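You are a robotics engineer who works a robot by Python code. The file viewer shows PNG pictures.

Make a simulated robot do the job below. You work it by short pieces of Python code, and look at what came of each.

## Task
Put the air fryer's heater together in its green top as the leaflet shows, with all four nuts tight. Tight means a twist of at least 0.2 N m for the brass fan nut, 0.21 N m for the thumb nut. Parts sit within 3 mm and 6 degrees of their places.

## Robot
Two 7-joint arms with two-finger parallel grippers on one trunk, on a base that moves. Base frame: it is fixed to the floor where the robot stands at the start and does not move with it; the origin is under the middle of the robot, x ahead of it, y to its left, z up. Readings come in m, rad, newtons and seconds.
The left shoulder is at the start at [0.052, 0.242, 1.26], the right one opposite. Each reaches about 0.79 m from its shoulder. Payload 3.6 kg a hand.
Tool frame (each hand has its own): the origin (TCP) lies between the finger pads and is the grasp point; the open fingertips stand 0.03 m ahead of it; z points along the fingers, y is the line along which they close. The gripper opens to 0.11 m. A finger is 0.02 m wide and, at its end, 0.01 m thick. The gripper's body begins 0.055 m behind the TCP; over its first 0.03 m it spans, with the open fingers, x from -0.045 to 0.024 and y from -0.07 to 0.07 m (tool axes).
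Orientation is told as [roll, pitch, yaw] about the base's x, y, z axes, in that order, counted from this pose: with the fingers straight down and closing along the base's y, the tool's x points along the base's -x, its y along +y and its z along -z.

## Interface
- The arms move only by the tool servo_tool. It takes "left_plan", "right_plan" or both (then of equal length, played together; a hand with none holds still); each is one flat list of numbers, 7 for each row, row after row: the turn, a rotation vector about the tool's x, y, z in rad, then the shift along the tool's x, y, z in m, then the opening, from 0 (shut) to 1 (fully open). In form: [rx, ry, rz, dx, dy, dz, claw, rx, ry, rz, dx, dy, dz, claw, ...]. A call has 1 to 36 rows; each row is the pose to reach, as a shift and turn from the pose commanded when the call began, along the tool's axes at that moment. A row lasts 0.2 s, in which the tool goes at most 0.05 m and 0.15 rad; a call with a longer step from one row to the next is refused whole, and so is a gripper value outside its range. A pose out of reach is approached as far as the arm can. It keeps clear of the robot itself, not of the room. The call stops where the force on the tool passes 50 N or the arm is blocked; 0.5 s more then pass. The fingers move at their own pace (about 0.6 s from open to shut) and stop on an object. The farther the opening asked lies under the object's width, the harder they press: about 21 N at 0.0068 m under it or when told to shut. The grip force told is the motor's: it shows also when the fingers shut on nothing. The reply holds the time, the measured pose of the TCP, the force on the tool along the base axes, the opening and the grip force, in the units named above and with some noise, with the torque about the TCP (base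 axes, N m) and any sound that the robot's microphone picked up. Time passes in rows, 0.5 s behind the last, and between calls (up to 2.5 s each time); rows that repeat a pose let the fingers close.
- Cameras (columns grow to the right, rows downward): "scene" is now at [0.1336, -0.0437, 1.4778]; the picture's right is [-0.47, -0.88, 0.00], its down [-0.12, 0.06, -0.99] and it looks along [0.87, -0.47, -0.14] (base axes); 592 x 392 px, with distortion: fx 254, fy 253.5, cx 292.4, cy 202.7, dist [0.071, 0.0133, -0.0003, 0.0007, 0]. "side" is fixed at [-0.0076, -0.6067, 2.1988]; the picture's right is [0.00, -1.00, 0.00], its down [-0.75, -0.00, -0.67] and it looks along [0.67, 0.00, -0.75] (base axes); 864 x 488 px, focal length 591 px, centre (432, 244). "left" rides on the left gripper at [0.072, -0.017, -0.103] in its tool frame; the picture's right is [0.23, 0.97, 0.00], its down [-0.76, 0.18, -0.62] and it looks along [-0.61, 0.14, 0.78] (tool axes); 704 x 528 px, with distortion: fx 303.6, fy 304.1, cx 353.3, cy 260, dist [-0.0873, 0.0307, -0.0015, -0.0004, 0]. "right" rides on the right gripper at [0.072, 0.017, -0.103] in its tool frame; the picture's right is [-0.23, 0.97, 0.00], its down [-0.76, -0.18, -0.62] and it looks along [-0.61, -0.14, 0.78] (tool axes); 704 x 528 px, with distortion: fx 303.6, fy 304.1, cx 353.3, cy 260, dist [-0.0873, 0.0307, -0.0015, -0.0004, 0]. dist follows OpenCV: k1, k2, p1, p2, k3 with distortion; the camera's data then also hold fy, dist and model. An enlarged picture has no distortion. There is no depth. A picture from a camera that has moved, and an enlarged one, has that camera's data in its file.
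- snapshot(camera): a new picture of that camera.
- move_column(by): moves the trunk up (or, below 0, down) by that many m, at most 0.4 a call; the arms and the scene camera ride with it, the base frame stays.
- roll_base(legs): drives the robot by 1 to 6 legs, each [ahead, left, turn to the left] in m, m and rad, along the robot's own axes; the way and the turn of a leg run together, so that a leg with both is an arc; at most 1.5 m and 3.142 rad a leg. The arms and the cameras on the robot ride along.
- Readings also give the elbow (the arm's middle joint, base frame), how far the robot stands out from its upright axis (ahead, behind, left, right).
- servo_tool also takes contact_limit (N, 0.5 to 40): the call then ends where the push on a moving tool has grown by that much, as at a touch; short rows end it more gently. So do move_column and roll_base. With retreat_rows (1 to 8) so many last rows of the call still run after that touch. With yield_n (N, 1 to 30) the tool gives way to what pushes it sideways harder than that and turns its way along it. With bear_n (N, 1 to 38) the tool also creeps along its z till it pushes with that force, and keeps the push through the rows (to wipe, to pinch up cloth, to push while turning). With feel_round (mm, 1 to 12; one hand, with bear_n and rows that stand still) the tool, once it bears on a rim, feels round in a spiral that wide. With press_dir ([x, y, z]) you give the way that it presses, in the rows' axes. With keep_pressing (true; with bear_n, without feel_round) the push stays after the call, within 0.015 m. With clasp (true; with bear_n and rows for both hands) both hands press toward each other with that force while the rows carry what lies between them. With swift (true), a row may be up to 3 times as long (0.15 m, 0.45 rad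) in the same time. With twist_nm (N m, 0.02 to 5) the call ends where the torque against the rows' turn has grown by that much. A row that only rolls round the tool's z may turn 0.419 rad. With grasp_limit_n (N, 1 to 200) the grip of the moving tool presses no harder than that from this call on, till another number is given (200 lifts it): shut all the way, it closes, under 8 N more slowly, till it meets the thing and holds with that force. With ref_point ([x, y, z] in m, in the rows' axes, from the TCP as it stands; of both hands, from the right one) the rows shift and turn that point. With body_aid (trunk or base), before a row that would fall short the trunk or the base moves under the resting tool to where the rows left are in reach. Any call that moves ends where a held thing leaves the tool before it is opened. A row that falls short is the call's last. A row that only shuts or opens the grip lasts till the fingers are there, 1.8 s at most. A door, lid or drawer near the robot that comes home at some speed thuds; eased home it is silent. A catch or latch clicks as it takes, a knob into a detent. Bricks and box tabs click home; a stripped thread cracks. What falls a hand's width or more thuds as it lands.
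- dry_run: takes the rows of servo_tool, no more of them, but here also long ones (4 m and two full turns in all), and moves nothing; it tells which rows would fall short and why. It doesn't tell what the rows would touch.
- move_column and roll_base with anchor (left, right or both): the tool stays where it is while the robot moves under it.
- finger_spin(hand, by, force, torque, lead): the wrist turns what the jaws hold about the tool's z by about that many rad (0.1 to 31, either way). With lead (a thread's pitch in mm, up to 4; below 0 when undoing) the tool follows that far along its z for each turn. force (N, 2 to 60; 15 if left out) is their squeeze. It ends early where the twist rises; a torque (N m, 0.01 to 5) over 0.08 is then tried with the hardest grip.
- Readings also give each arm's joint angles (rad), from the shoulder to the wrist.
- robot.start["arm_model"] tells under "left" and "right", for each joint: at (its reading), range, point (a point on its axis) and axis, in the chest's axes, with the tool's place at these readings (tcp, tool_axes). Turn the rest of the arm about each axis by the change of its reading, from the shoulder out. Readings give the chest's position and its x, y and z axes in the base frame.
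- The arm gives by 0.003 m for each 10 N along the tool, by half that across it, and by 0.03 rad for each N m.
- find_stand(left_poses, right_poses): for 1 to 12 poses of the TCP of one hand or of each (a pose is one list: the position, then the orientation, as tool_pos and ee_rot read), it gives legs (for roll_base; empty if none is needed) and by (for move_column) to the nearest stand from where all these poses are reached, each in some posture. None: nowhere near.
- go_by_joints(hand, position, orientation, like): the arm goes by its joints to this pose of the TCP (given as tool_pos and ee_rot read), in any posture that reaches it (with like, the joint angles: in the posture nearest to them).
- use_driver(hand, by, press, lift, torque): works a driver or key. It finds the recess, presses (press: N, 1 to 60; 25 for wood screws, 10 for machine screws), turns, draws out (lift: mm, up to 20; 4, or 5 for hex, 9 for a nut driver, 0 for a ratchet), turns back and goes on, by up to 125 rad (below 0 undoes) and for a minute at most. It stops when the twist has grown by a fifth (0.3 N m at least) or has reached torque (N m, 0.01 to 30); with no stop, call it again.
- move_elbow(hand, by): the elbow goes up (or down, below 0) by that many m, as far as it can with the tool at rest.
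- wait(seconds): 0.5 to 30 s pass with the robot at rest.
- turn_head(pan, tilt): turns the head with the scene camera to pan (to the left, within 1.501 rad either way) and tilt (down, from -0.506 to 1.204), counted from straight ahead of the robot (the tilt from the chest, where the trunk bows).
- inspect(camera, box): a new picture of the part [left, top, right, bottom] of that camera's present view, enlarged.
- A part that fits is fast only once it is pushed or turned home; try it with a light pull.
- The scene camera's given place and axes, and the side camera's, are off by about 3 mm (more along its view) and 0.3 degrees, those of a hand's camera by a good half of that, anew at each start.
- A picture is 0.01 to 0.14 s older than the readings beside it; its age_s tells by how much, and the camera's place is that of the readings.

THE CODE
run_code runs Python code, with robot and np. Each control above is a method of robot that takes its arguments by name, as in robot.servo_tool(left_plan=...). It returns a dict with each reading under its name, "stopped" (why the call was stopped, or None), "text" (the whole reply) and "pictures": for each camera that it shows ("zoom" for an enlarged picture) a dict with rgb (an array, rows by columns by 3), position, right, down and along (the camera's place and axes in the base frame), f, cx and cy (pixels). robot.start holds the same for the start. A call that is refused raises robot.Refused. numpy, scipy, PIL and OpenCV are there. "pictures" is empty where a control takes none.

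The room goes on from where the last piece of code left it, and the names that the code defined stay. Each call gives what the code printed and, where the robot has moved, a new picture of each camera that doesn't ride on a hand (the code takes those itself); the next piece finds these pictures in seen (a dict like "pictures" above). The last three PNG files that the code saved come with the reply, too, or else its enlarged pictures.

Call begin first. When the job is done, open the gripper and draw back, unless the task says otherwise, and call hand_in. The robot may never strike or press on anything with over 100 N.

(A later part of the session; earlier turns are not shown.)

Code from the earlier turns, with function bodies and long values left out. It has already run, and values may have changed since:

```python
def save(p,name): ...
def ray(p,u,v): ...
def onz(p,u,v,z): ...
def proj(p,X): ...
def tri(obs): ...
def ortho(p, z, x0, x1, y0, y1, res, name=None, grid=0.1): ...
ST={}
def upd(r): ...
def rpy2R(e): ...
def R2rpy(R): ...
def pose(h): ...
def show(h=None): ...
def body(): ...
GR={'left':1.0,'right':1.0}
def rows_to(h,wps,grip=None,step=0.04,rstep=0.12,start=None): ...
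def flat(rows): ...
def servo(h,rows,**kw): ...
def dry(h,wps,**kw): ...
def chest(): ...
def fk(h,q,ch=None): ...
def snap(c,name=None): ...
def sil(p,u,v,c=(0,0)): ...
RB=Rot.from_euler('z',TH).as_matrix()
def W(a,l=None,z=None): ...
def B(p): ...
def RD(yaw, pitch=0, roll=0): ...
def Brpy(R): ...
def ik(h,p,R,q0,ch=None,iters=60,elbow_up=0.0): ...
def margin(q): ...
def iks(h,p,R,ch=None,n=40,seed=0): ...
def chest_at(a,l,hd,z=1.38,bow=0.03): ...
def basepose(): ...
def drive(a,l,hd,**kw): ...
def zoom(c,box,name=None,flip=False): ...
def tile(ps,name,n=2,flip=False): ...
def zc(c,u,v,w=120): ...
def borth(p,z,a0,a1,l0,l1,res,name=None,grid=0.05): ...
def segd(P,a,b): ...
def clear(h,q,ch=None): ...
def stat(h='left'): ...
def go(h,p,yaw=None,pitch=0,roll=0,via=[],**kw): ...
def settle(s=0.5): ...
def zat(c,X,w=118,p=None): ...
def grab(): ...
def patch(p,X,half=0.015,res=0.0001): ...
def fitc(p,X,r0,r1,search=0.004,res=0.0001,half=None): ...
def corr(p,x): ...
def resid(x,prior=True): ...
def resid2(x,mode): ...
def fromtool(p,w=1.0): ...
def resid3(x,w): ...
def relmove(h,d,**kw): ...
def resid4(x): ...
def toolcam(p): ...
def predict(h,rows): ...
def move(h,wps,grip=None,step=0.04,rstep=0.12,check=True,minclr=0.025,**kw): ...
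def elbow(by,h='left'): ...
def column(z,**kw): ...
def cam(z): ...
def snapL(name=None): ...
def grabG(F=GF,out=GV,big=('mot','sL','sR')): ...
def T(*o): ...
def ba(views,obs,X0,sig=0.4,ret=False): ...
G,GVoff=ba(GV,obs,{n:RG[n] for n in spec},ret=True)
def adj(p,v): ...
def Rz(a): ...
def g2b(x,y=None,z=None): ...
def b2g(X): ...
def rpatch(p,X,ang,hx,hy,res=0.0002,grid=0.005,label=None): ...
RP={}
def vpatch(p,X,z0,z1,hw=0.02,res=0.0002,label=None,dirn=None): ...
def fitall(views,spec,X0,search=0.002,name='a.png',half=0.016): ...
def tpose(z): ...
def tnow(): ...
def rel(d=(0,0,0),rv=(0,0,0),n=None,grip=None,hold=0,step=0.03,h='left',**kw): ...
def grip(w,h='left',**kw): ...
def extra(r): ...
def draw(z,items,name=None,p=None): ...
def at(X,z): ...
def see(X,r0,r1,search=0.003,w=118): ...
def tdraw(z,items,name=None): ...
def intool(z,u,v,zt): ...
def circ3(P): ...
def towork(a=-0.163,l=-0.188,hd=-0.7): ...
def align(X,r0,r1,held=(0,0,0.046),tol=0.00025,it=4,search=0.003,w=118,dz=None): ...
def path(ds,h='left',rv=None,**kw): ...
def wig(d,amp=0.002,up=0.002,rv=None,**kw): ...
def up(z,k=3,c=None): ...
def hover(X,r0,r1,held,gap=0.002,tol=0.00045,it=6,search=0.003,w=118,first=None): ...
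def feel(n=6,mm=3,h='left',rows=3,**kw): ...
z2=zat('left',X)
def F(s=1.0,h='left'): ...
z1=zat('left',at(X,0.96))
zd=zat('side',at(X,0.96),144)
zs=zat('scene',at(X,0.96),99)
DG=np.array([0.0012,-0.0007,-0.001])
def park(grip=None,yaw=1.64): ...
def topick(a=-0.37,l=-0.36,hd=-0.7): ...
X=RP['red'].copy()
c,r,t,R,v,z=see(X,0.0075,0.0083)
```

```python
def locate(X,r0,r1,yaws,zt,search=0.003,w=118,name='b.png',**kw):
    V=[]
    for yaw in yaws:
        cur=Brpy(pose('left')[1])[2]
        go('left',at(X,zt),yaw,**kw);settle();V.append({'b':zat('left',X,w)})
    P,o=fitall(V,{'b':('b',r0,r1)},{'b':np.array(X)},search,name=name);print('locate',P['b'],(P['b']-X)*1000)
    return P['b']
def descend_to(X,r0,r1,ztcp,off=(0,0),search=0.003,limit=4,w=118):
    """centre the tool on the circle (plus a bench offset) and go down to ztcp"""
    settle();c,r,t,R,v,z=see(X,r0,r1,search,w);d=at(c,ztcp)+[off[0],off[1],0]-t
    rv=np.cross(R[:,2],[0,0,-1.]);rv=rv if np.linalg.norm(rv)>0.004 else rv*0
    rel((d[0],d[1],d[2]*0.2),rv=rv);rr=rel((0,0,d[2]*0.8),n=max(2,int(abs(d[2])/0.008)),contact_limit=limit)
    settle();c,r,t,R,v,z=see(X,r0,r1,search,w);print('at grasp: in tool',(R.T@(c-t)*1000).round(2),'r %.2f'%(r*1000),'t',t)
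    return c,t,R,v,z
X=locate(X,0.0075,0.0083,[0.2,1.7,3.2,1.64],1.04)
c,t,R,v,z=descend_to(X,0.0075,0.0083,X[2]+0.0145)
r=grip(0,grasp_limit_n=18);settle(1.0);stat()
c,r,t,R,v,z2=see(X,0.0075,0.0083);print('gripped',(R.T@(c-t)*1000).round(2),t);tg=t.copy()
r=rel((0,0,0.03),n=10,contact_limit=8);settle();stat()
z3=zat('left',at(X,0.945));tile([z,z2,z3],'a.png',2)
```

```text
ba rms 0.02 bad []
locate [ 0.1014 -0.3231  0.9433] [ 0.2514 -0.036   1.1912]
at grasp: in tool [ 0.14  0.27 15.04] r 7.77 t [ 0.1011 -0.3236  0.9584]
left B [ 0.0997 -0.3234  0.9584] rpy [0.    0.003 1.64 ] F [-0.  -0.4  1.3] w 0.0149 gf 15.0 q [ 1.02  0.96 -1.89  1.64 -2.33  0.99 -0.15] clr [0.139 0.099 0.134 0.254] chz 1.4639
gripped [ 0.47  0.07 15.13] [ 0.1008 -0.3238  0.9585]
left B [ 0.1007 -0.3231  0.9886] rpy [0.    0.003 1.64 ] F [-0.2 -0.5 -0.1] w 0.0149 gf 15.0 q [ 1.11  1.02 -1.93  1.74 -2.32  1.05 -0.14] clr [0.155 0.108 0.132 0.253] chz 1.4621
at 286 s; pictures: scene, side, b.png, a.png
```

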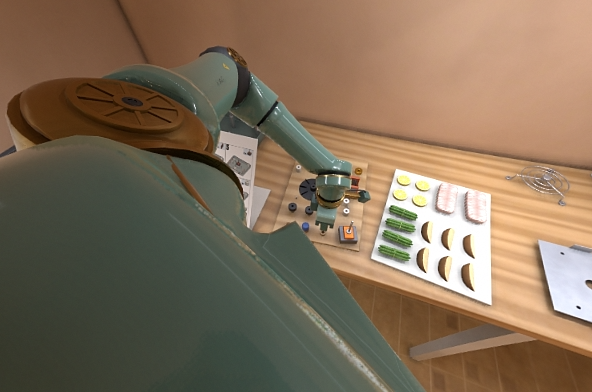

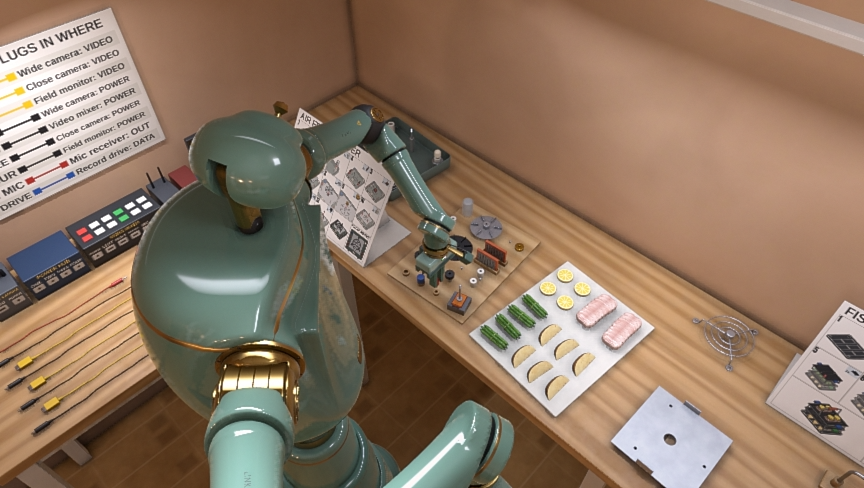

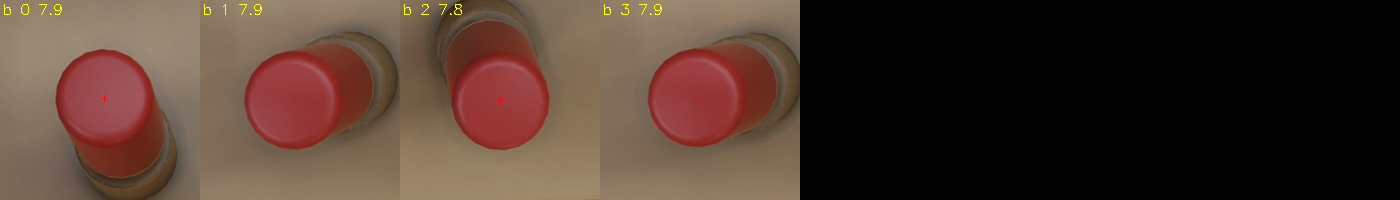

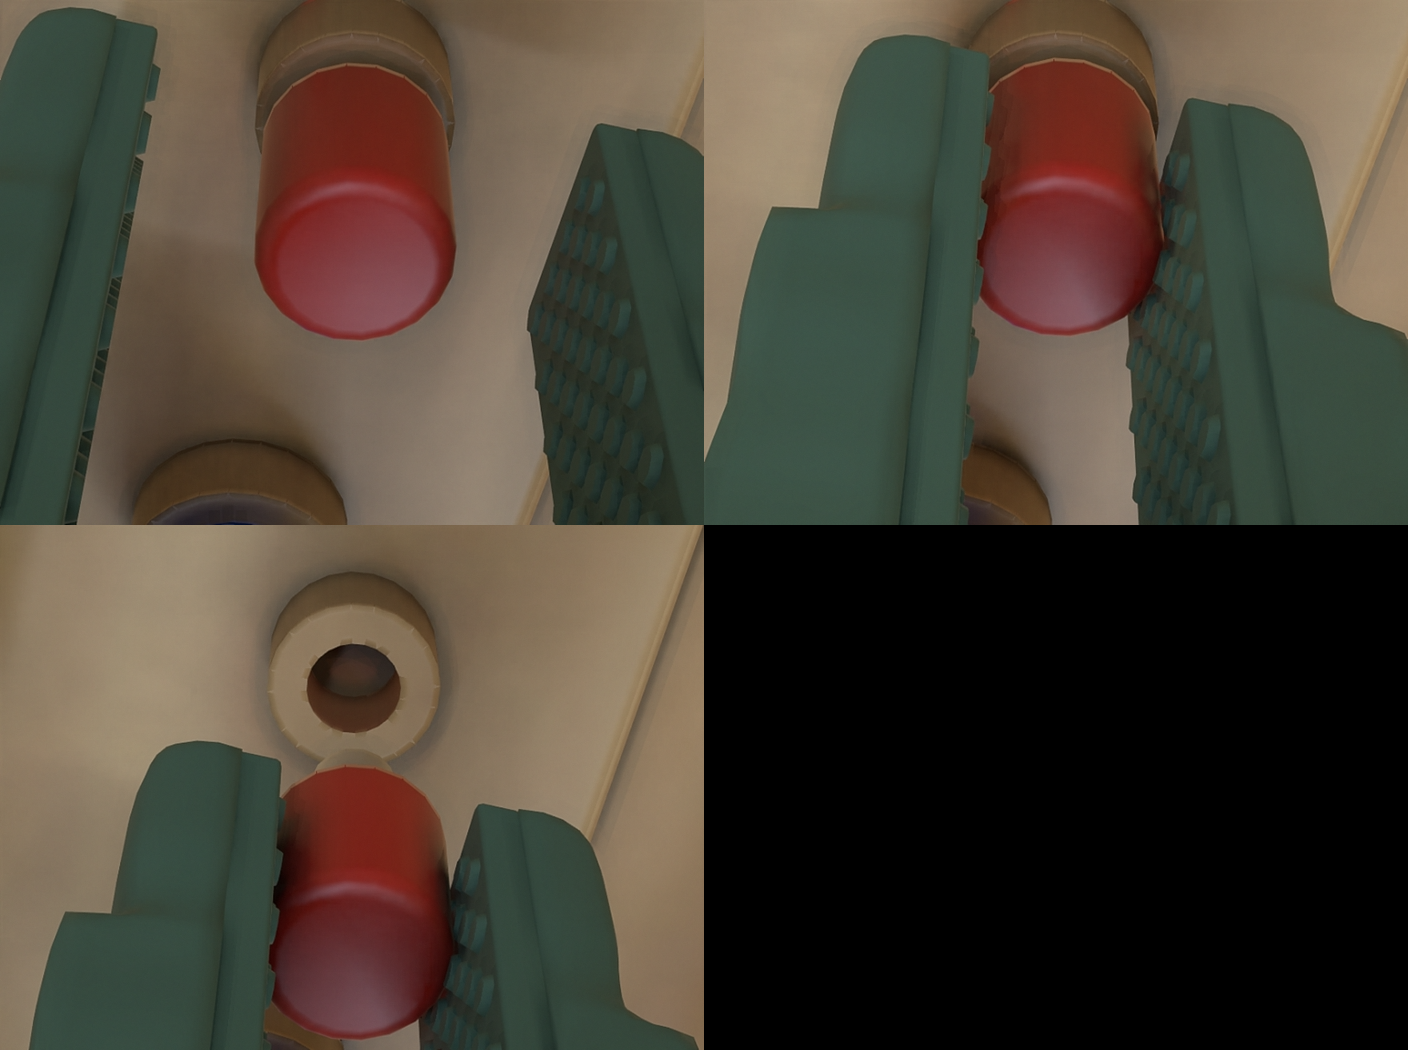

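```python
for zt in [0.042,0.044,0.046,0.048]:
    print(zt,circ3([intool(z3,u,v-525,zt) for u,v in [(316,771),(327,757),(343,750),(362,750),(379,757),(390,770)]]))
def carry():
    p=B(pose('left')[0])
    go('left',(0.215,-0.34,1.15),1.64,via=[(W(p[0],p[1],max(p[2],1.07)),None)],minclr=0.01)
carry();towork();stat()
for zc_ in [1.40,1.36,1.33]:
    ch=chest_at(*basepose(),zc_,{1.40:0.024,1.36:0.04,1.33:0.052}[zc_])
    for n in ['red','blue']:
        for q3 in [-2.5,-2.0]:
            q,ok=ik('left',W(at(G[n],0.982)),RD(1.64),[1.4,1.4,q3,0.8,-1.2,1.1,-1.9],ch,100);print(zc_,n,ok,q.round(2),clear('left',q,ch).round(3))
```

```text
0.042 (array([ 0.0013, -0.    ]), np.float64(0.00364439794686214))
0.044 (array([0.0004, 0.0002]), np.float64(0.00369476182292747))
0.046 (array([-0.0006,  0.0004]), np.float64(0.0037451256989928135))
0.048 (array([-0.0016,  0.0007]), np.float64(0.003795489575058144))
drive None [-0.1896 -0.2152 -0.692 ]
drive None [-0.1657 -0.1838 -0.693 ]
left B [ 0.4182 -0.1578  1.151 ] rpy [-0.001  0.     1.647] F [-0.4 -0.6  0.1] w 0.0149 gf 15.0 q [ 1.47  1.11 -1.82  1.64 -2.06  1.46 -0.68] clr [0.212 0.22  0.162 0.249] chz 1.4617
1.4 red True [ 1.17  1.42 -2.37  0.76 -0.76  0.94 -2.14] [0.128 0.119 0.16  0.232]
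1.4 red True [ 1.08  1.43 -2.23  0.76 -0.82  0.95 -2.13] [0.126 0.116 0.16  0.232]
1.4 blue False [ 0.76  1.06 -2.5   0.05 -0.21  1.37 -2.47] [0.051 0.053 0.204 0.272]
1.4 blue False [ 0.76  1.07 -2.5   0.06 -0.21  1.36 -2.47] [0.051 0.054 0.204 0.272]
1.36 red True [ 1.6   1.6  -2.44  0.93 -1.23  1.06 -1.98] [0.106 0.097 0.16  0.232]
1.36 red True [ 1.35  1.59 -2.21  0.93 -1.2   1.05 -1.99] [0.107 0.098 0.16  0.232]
1.36 blue False [ 0.96  1.19 -2.3   0.19 -0.63  1.36 -2.41] [0.054 0.066 0.215 0.286]
1.36 blue False [ 0.93  1.2  -2.07  0.19 -0.83  1.37 -2.39] [0.054 0.067 0.215 0.286]
1.33 red True [ 1.81  1.74 -2.33  1.02 -1.62  1.25 -1.94] [0.07  0.063 0.16  0.232]
1.33 red True [ 1.49  1.7  -2.13  1.02 -1.47  1.18 -1.94] [0.082 0.075 0.16  0.232]
1.33 blue True [ 1.38  1.37 -2.39  0.52 -0.94  1.26 -2.25] [0.066 0.085 0.216 0.287]
1.33 blue True [ 1.23  1.39 -2.11  0.52 -1.1   1.29 -2.23] [0.063 0.08  0.216 0.287]
at 292 s; pictures: scene, side
```

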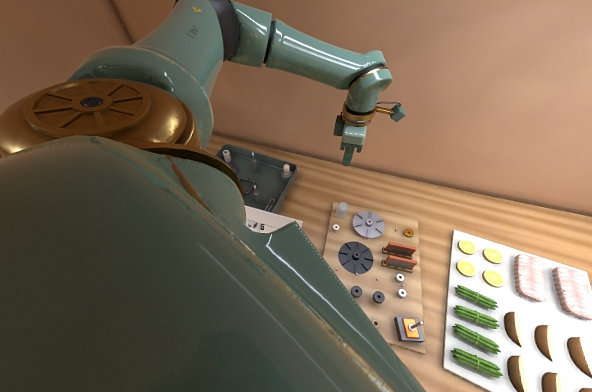

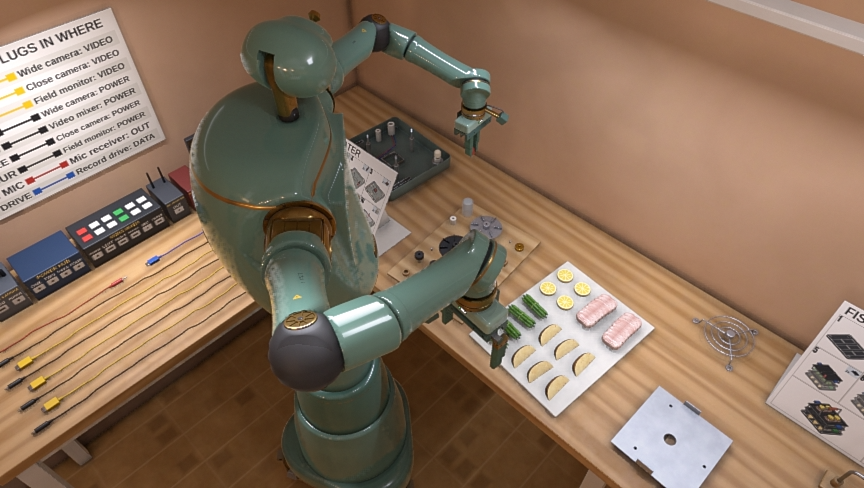

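```python
HB=np.array([0.0004,0.0001,0.044])
column(1.38,anchor='left');elbow(0.08);stat();body()
X=G['red']+DG
go('left',at(X,1.10),1.64);stat()
X=locate(X,0.004,0.0047,[1.64,2.4,3.9,2.4,0.9,1.64],1.06);stat()
```

```text
left B [ 0.4199 -0.1573  1.1499] rpy [0.001 0.002 1.649] F [ 0.1  0.3 -0.1] w 0.0149 gf 15.5 q [ 2.21  1.01 -2.54  1.74 -1.68  1.31 -0.65] clr [0.183 0.229 0.164 0.251] chz 1.3795
base [0.8715, -0.3295, -1.455] chest [0.8734, -0.3424, 1.3795] [0.1182, -0.9925, -0.0304] travel [-0.494, 0.269] out [0.522, 0.326, 0.574, 0.563] t 295.1
left B [0.4517 0.2844 1.0984] rpy [-0.003 -0.002  1.638] F [-0.6 -0.7  1. ] w 0.0149 gf 15.4 q [ 2.03  1.86 -2.13  1.13 -2.12  1.66 -2.01] clr [0.107 0.101 0.185 0.243] chz 1.3826
ba rms 0.01 bad []
locate [0.4501 0.2862 0.95  ] [-0.771   2.0553 -0.6107]
left B [0.4506 0.2829 1.061 ] rpy [ 0.001 -0.004  1.636] F [-0.4  0.1 -0.2] w 0.0149 gf 15.1 q [ 2.05  1.81 -2.33  1.07 -1.94  1.47 -1.96] clr [0.109 0.1   0.178 0.241] chz 1.3861
at 315 s; pictures: scene, side, b.png
```

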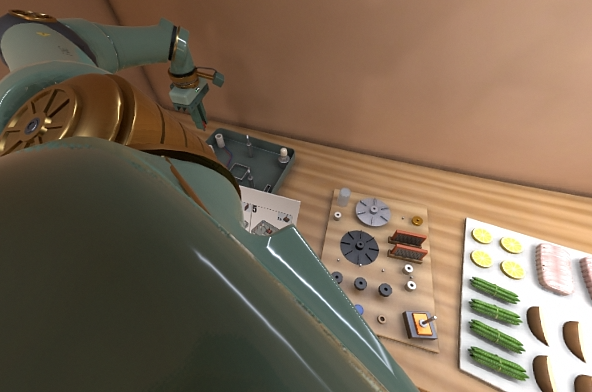

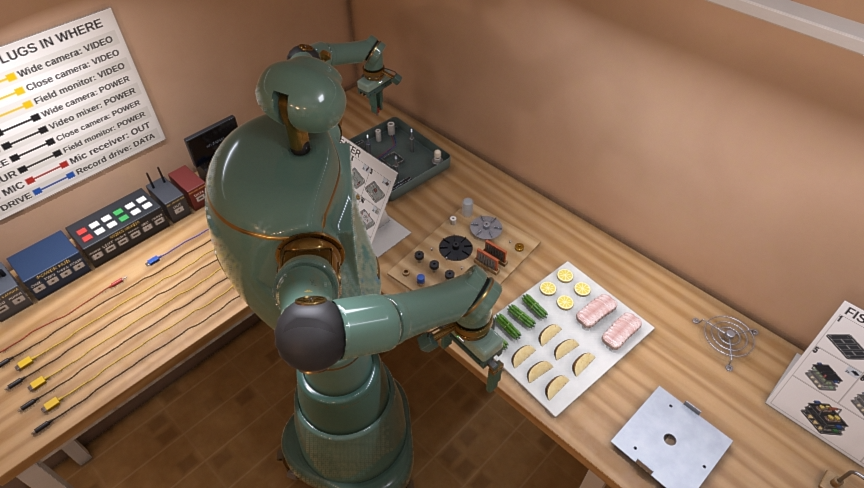

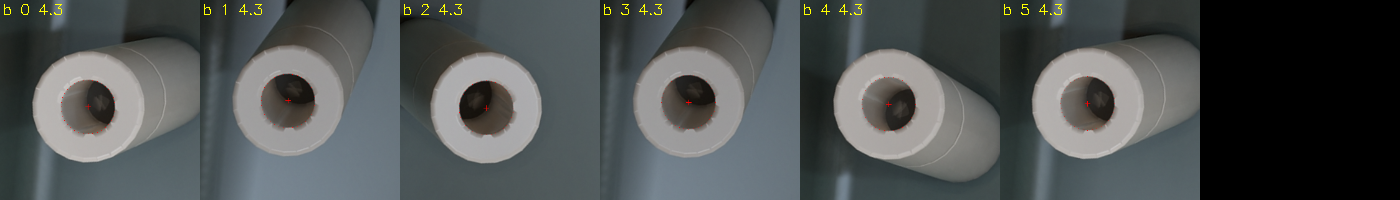

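```python
def insert(X,r0,r1,held,depth,gap=0.018,limit=3,dofeel=True,fn=8,mm=3,tol=0.001,w=118):
    c,t,R,v,z=hover(X,r0,r1,held,gap=gap,tol=tol,it=4,w=w)
    d=c-(t+R@np.array(held));z0=t[2]+d[2]
    rel((d[0],d[1],d[2]+0.003),n=3,contact_limit=limit)
    settle();z1=zat('left',X,w)
    n=min(36,int((depth+0.006)/0.001));r=rel((0,0,-depth-0.006),n=n,contact_limit=limit)
    f=F();z2=zat('left',X,w);sunk=z0-tpose(z2)[0][2];print('sunk %.1f mm'%(sunk*1000),'F',f,extra(r)[1:])
    if dofeel and sunk<0.003:
        feel(fn,mm);f=F();z2b=zat('left',X,w);sunk=z0-tpose(z2b)[0][2];print('after feel sunk %.1f mm'%(sunk*1000),'F',f)
        tile([z,z1,z2,z2b],'a.png')
    else: tile([z,z1,z2],'a.png')
    return z0,sunk
z0,sunk=insert(X,0.004,0.0047,HB,0.010);stat()
```

```text
hover [ -1.14   3.81 -67.19] r 4.33 c [0.4503 0.2863 0.95  ] tilt [-0.0001  0.0035]
hover [ -0.8   -0.34 -18.78] r 4.33 c [0.4493 0.2868 0.95  ] tilt [-0.0004  0.0034]
STOPPED: stopped in row 8 (left hand): the force on the tool changed by as much as was asked; the commanded pose now lies on the row's line, as far along as the tool got
sunk 1.8 mm F [-0.1246 -0.1881  0.25  ] ["stopped in row 8 (left hand): the force on the tool changed by as much as was asked; the commanded pose now lies on the row's line, as far along as the tool got"]
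STOPPED: stopped in row 3 (left hand): it sank and bears again, or is held from two sides; the commanded pose is now the measured one
['left_mean force: [-0.2, -0.46, 6.3]', 'right_mean force: [-0.05, 0.14, 0.05]', "left joints allow a turn about the tool's z of: [0.873, -5.061]", 'the left tool went since the first touch: [-0.0003, -0.0001, -0.0044]', 'heard: snap', 'stopped in row 3 (left hand): it sank and bears again, or is held from two sides; the commanded pose is now the measured one']
after feel sunk 8.8 mm F [-0.5485 -0.164   1.16  ]
left B [0.4496 0.2857 0.9853] rpy [-0.004 -0.007  1.638] F [-0.5 -0.2  0.7] w 0.0149 gf 15.3 q [ 1.49  1.49 -2.57  0.86 -0.92  0.95 -2.06] clr [0.128 0.118 0.162 0.233] chz 1.3859
at 328 s; pictures: scene, side, a.png
```

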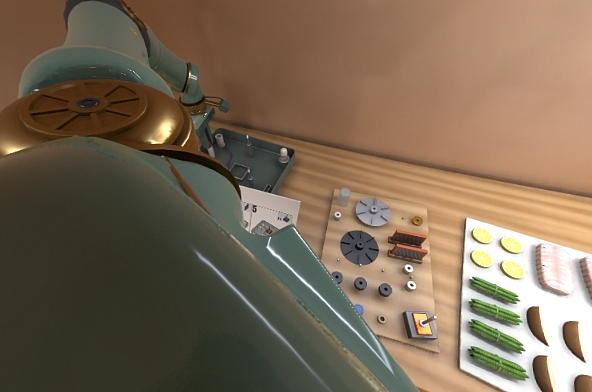

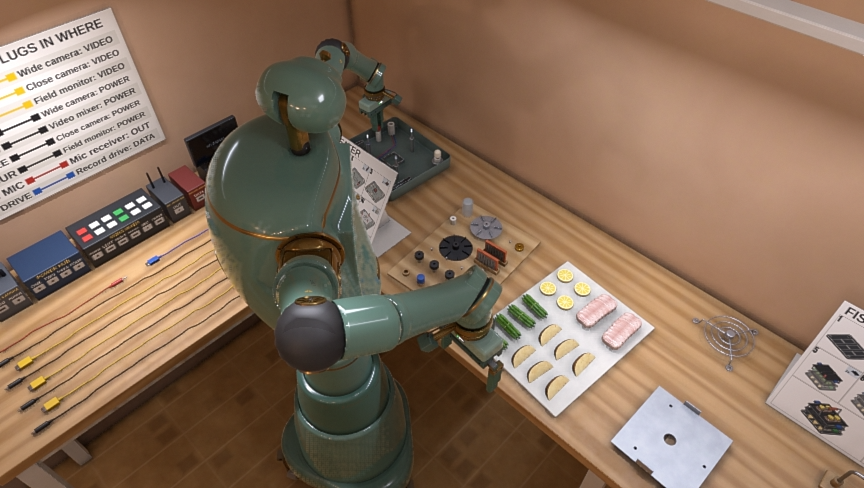

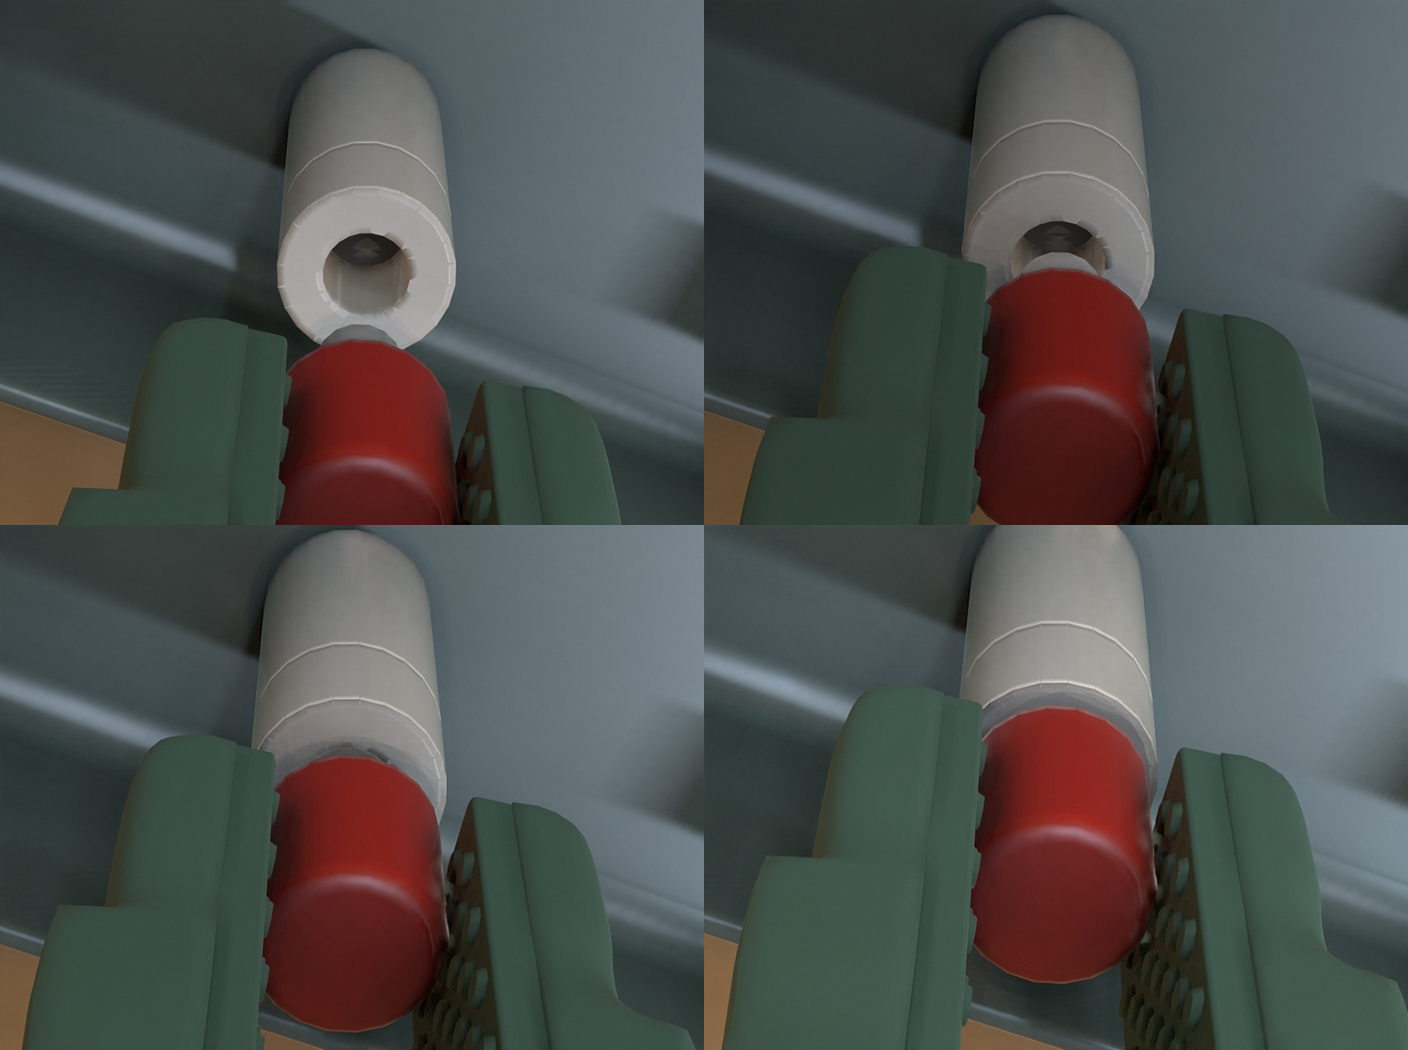

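```python
def servo(h,rows,**kw):
    r=upd(robot.servo_tool(**{h+'_plan':flat(rows)},**kw));GR[h]=rows[-1][6]
    if r['stopped']: print('STOPPED:',r['stopped'][:110])
    for l in r['text'].split('\n'):
        if l.startswith('heard'): print('   >>',l)
    return r
def bear(n,rows=6,**kw):
    r=servo('left',[[0,0,0,0,0,0,GR['left']]]*rows,bear_n=n,**kw);print('bear',n,np.array(r['left_mean force'])@RB,tnow()[0]);return r
def pulltest(n=2.5,d=0.005):
    t0=tnow()[0];r=rel((0,0,d),n=10,contact_limit=n);f=F();t1=tnow()[0]
    print('pull: rose %.1f mm'%((t1[2]-t0[2])*1000),'F',f,'stopped' if r['stopped'] else 'FREE');return r
bear(10,8);print(F())
z1=zat('left',X)
pulltest();z2=zat('left',X)
tile([z1,z2],'a.png')
```

```text
bear 10 [-0.7602 -0.449   8.09  ] [0.4504 0.2859 0.9841]
[-1.144  -0.5249  9.81  ]
STOPPED: stopped in row 4 (left hand): the force on the tool changed by as much as was asked; the commanded pose now li
pull: rose 0.3 mm F [-2.6154 -1.1412  1.23  ] stopped
at 333 s; pictures: scene, side, a.png
```

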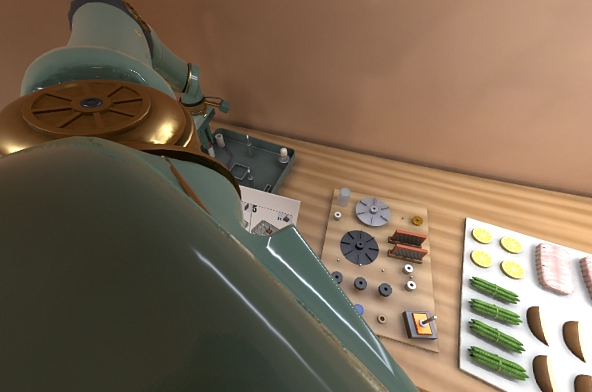

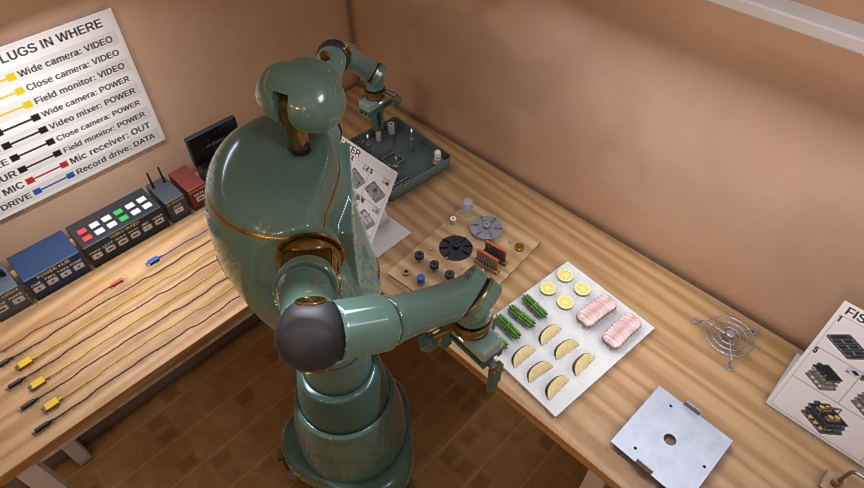

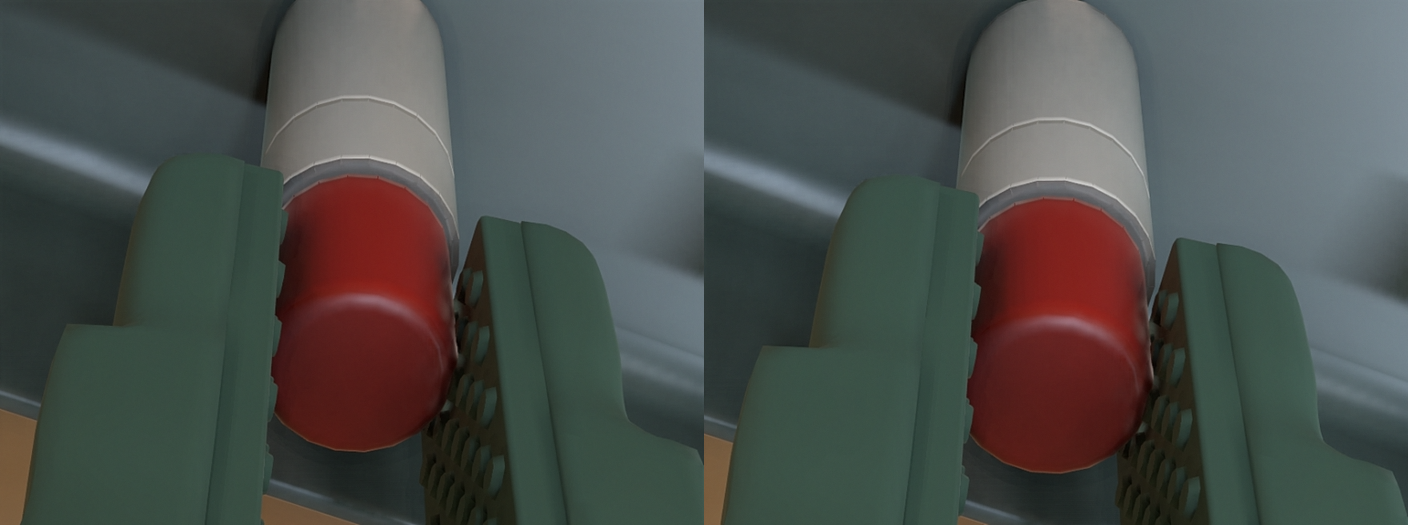

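```python
pulltest(2.5,0.003)
bear(8,6)
rel((0,0,0.002));grip(0.03);rel((0,0,0.06),n=4);settle();stat()
z1=zat('left',at(X,0.96));zd=zat('side',at(X,0.96),144)
tile([z1,up(zd,3)],'a.png')
```

```text
STOPPED: stopped in row 4 (left hand): the force on the tool changed by as much as was asked; the commanded pose now li
pull: rose -0.0 mm F [-0.922  -0.1057 -2.2   ] stopped
bear 8 [-1.255   0.1708  7.81  ] [0.4505 0.2864 0.984 ]
left B [0.4496 0.2877 1.0426] rpy [ 0.    -0.008  1.638] F [ 0.6  0.1 -0.9] w 0.0298 gf 0.1 q [ 1.68  1.7  -2.27  1.02 -1.57  1.23 -1.93] clr [0.134 0.119 0.173 0.241] chz 1.3884
at 341 s; pictures: scene, side, a.png
```

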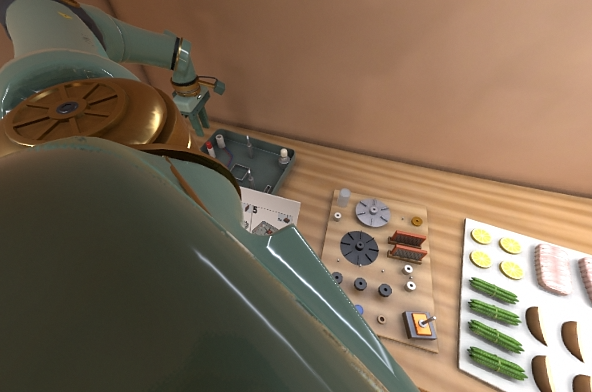

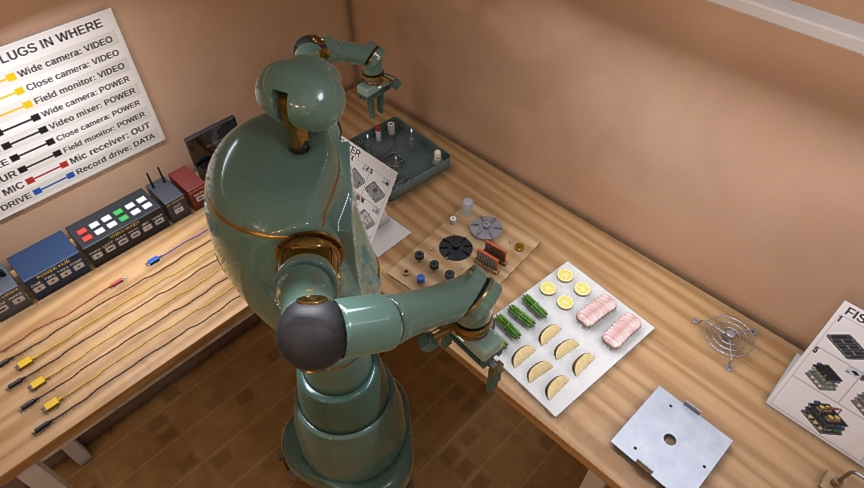

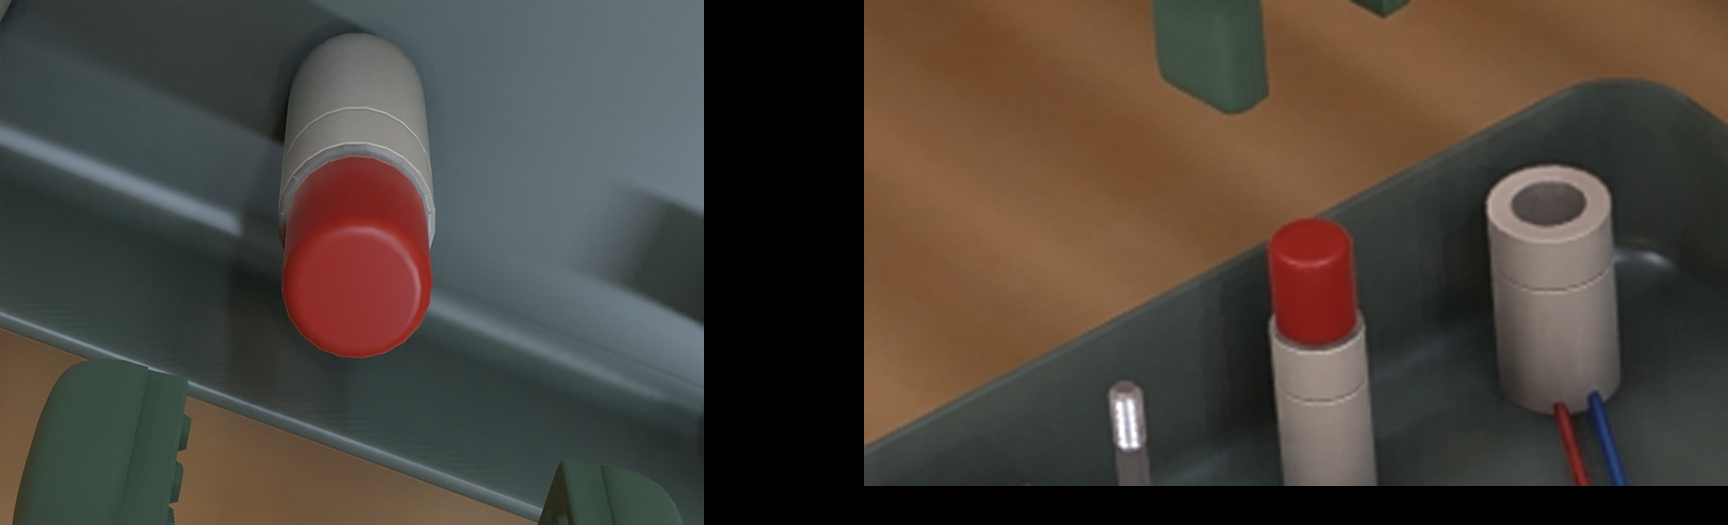

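```python
Xred=X.copy()
Xb=np.array([0.487,0.0383,0.9505])
go('left',at(Xb,1.04),1.64,via=[(W(0.45,0.28,1.08),None),(W(at(Xb,1.08)),RD(1.64))],grip=0.034/0.11);stat()
XF=at(Xb,0.9405)
c,t,R,v,z=descend_to(XF,0.017,0.019,0.9845,search=0.003)
grip(0,grasp_limit_n=15);print(F(),ST['left_grip_width'])
pulltest(2.5,0.004)
tile([z,zat('left',Xb),v],'a.png')
```

```text
left B [0.4869 0.038  1.0413] rpy [-0.003 -0.004  1.639] F [0.5 0.3 0.3] w 0.0339 gf 0.0 q [ 1.49  1.39 -1.99  1.36 -1.82  1.24 -1.2 ] clr [0.142 0.153 0.208 0.278] chz 1.3918
at grasp: in tool [ 0.01 -0.07 44.95] r 17.96 t [0.4879 0.0373 0.9855]
[2.3064 1.2333 1.51  ] 0.0198
STOPPED: stopped in row 3 (left hand): the force on the tool changed by as much as was asked; the commanded pose now li
pull: rose 0.0 mm F [-0.9288  0.5098 -0.32  ] stopped
at 351 s; pictures: scene, side, a.png
```

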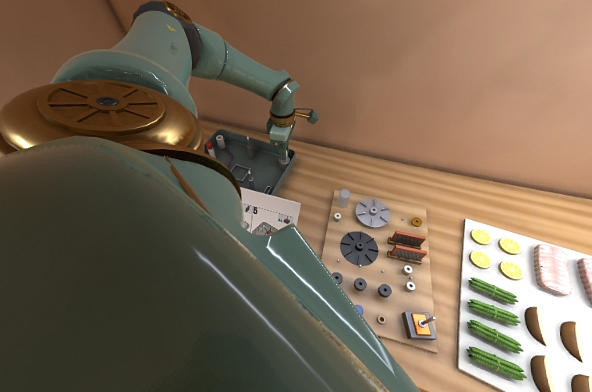

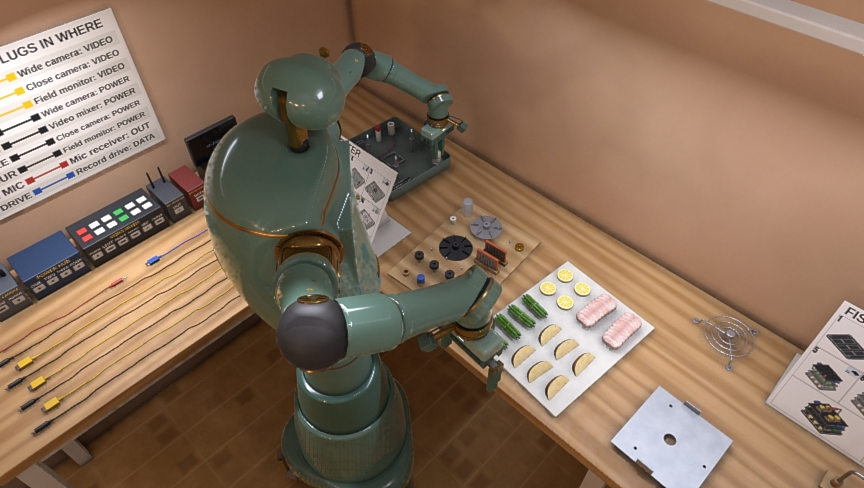

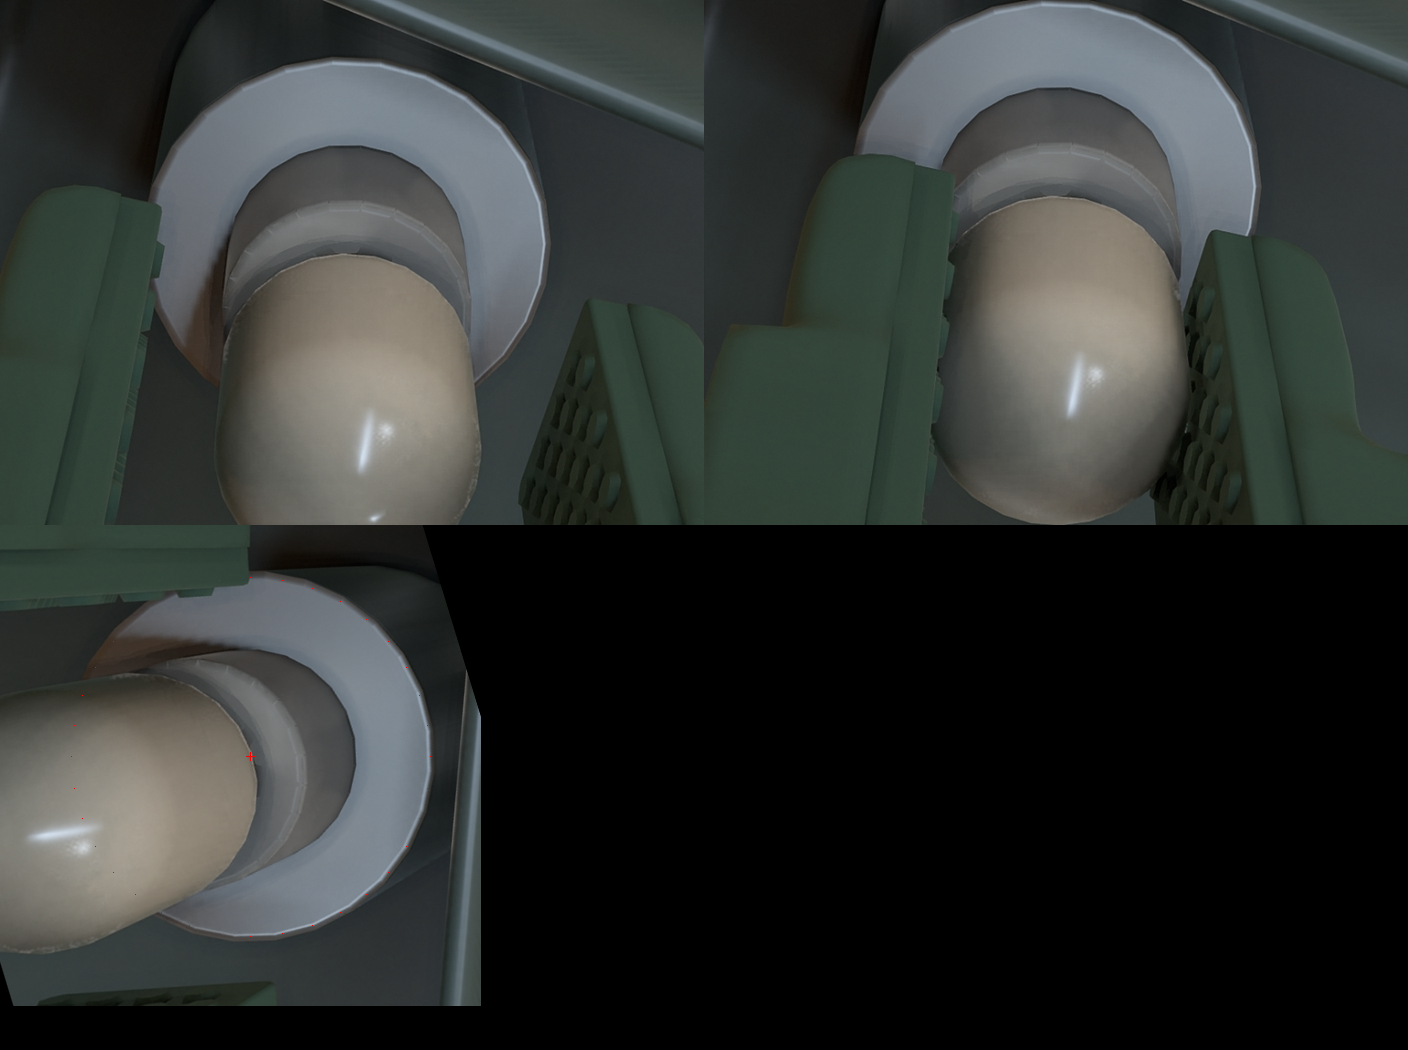

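```python
pulltest(2.5,0.004);z1=zat('left',Xb)
bear(8,8);z2=zat('left',Xb)
tile([z1,z2],'a.png')
```

```text
STOPPED: stopped in row 3 (left hand): the force on the tool changed by as much as was asked; the commanded pose now li
pull: rose -0.0 mm F [-0.7814  1.0651  0.98  ] stopped
bear 8 [-0.8431  1.7526  7.33  ] [0.4872 0.0381 0.9855]
at 355 s; pictures: scene, side, a.png
```

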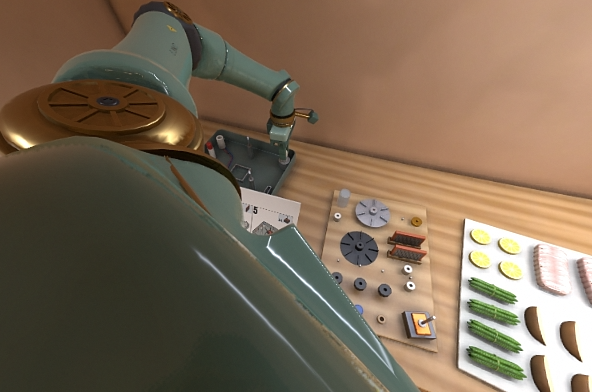

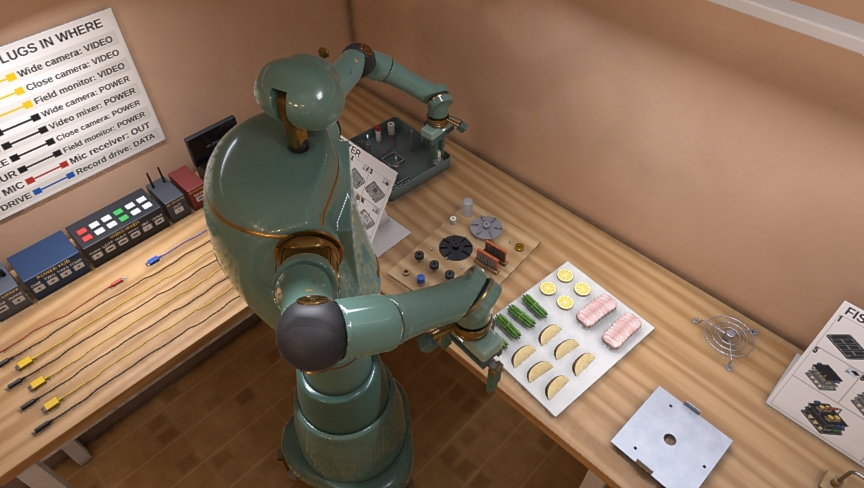

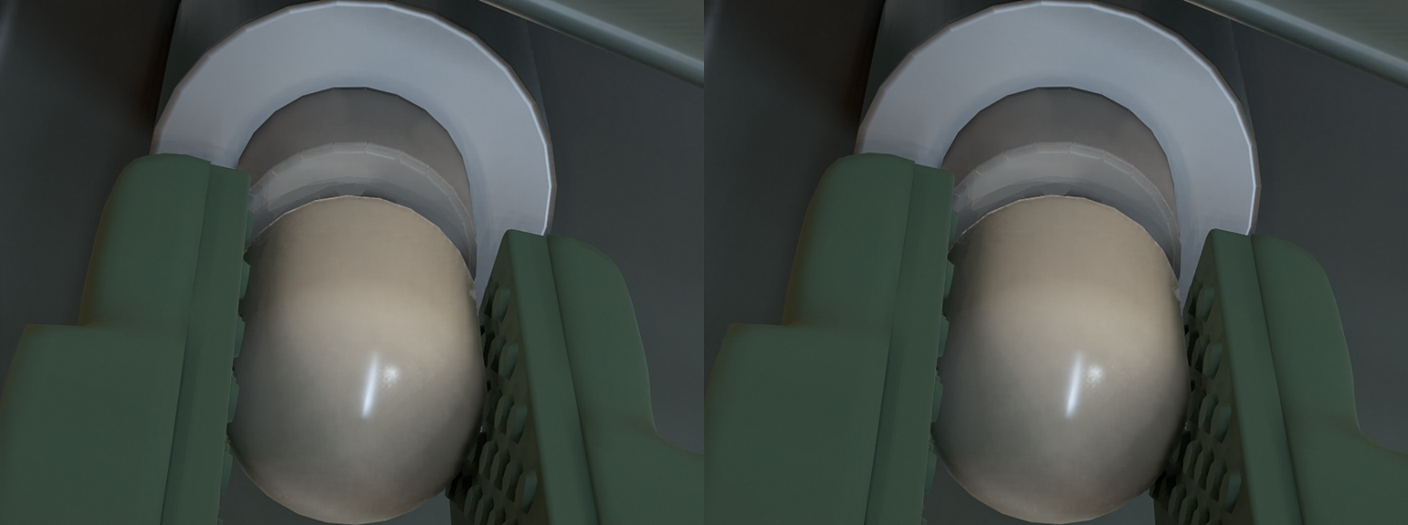

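```python
rel((0,0,0.002));print(F(),tnow()[0])
rel((0,0,0.0012));print(F(),tnow()[0]);z1=zat('left',Xb)
rel((0,0,-0.0012));print(F(),tnow()[0])
save(z1,'a.png')
```

```text
[-1.1803  0.643   1.05  ] [0.4873 0.0381 0.9855]
[-1.7137  0.2169  0.29  ] [0.4873 0.0381 0.9855]
[-0.9015  0.7708  1.1   ] [0.4873 0.0381 0.9855]
at 359 s; pictures: scene, side, a.png
```

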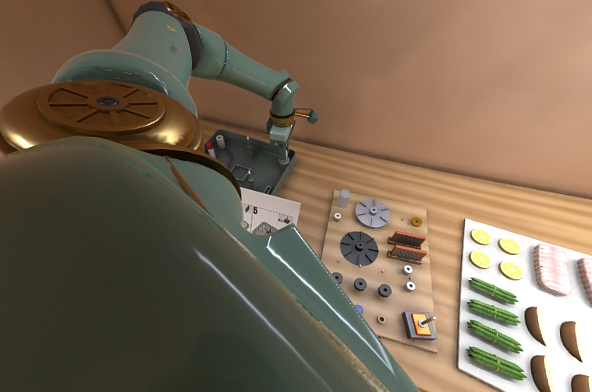

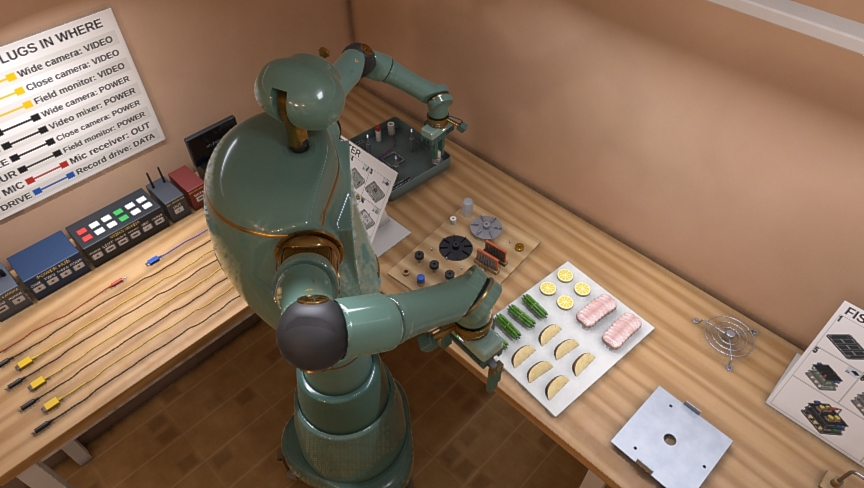

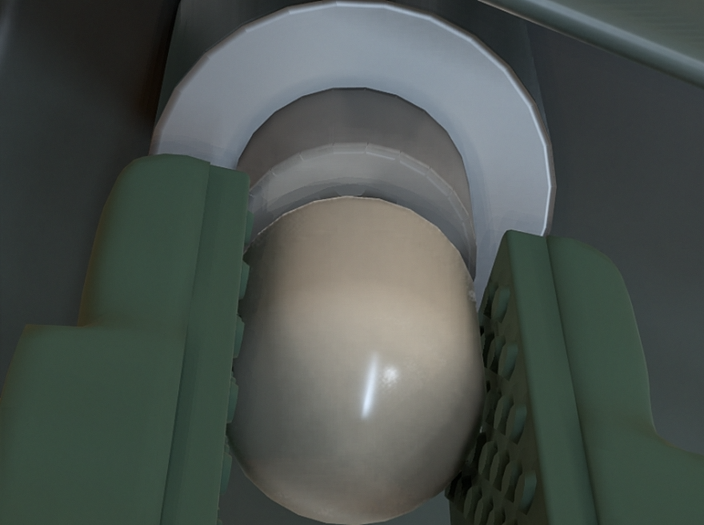

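```python
tot=0
for i in range(4):
    rel((0,0,0.0015));tot+=0.0015;f=F();t=tnow()[0];print(f,t)
    if f[2]<-2.5 or t[2]>0.9875: break
z1=zat('left',Xb);save(z1,'a.png')
```

```text
[-1.2146  0.085   0.16  ] [0.4873 0.0381 0.9855]
[-0.5876 -0.0216 -0.2   ] [0.4872 0.0373 0.9873]
[ 0.0164 -0.2055 -0.22  ] [0.4876 0.039  0.9884]
at 364 s; pictures: scene, side, a.png
```

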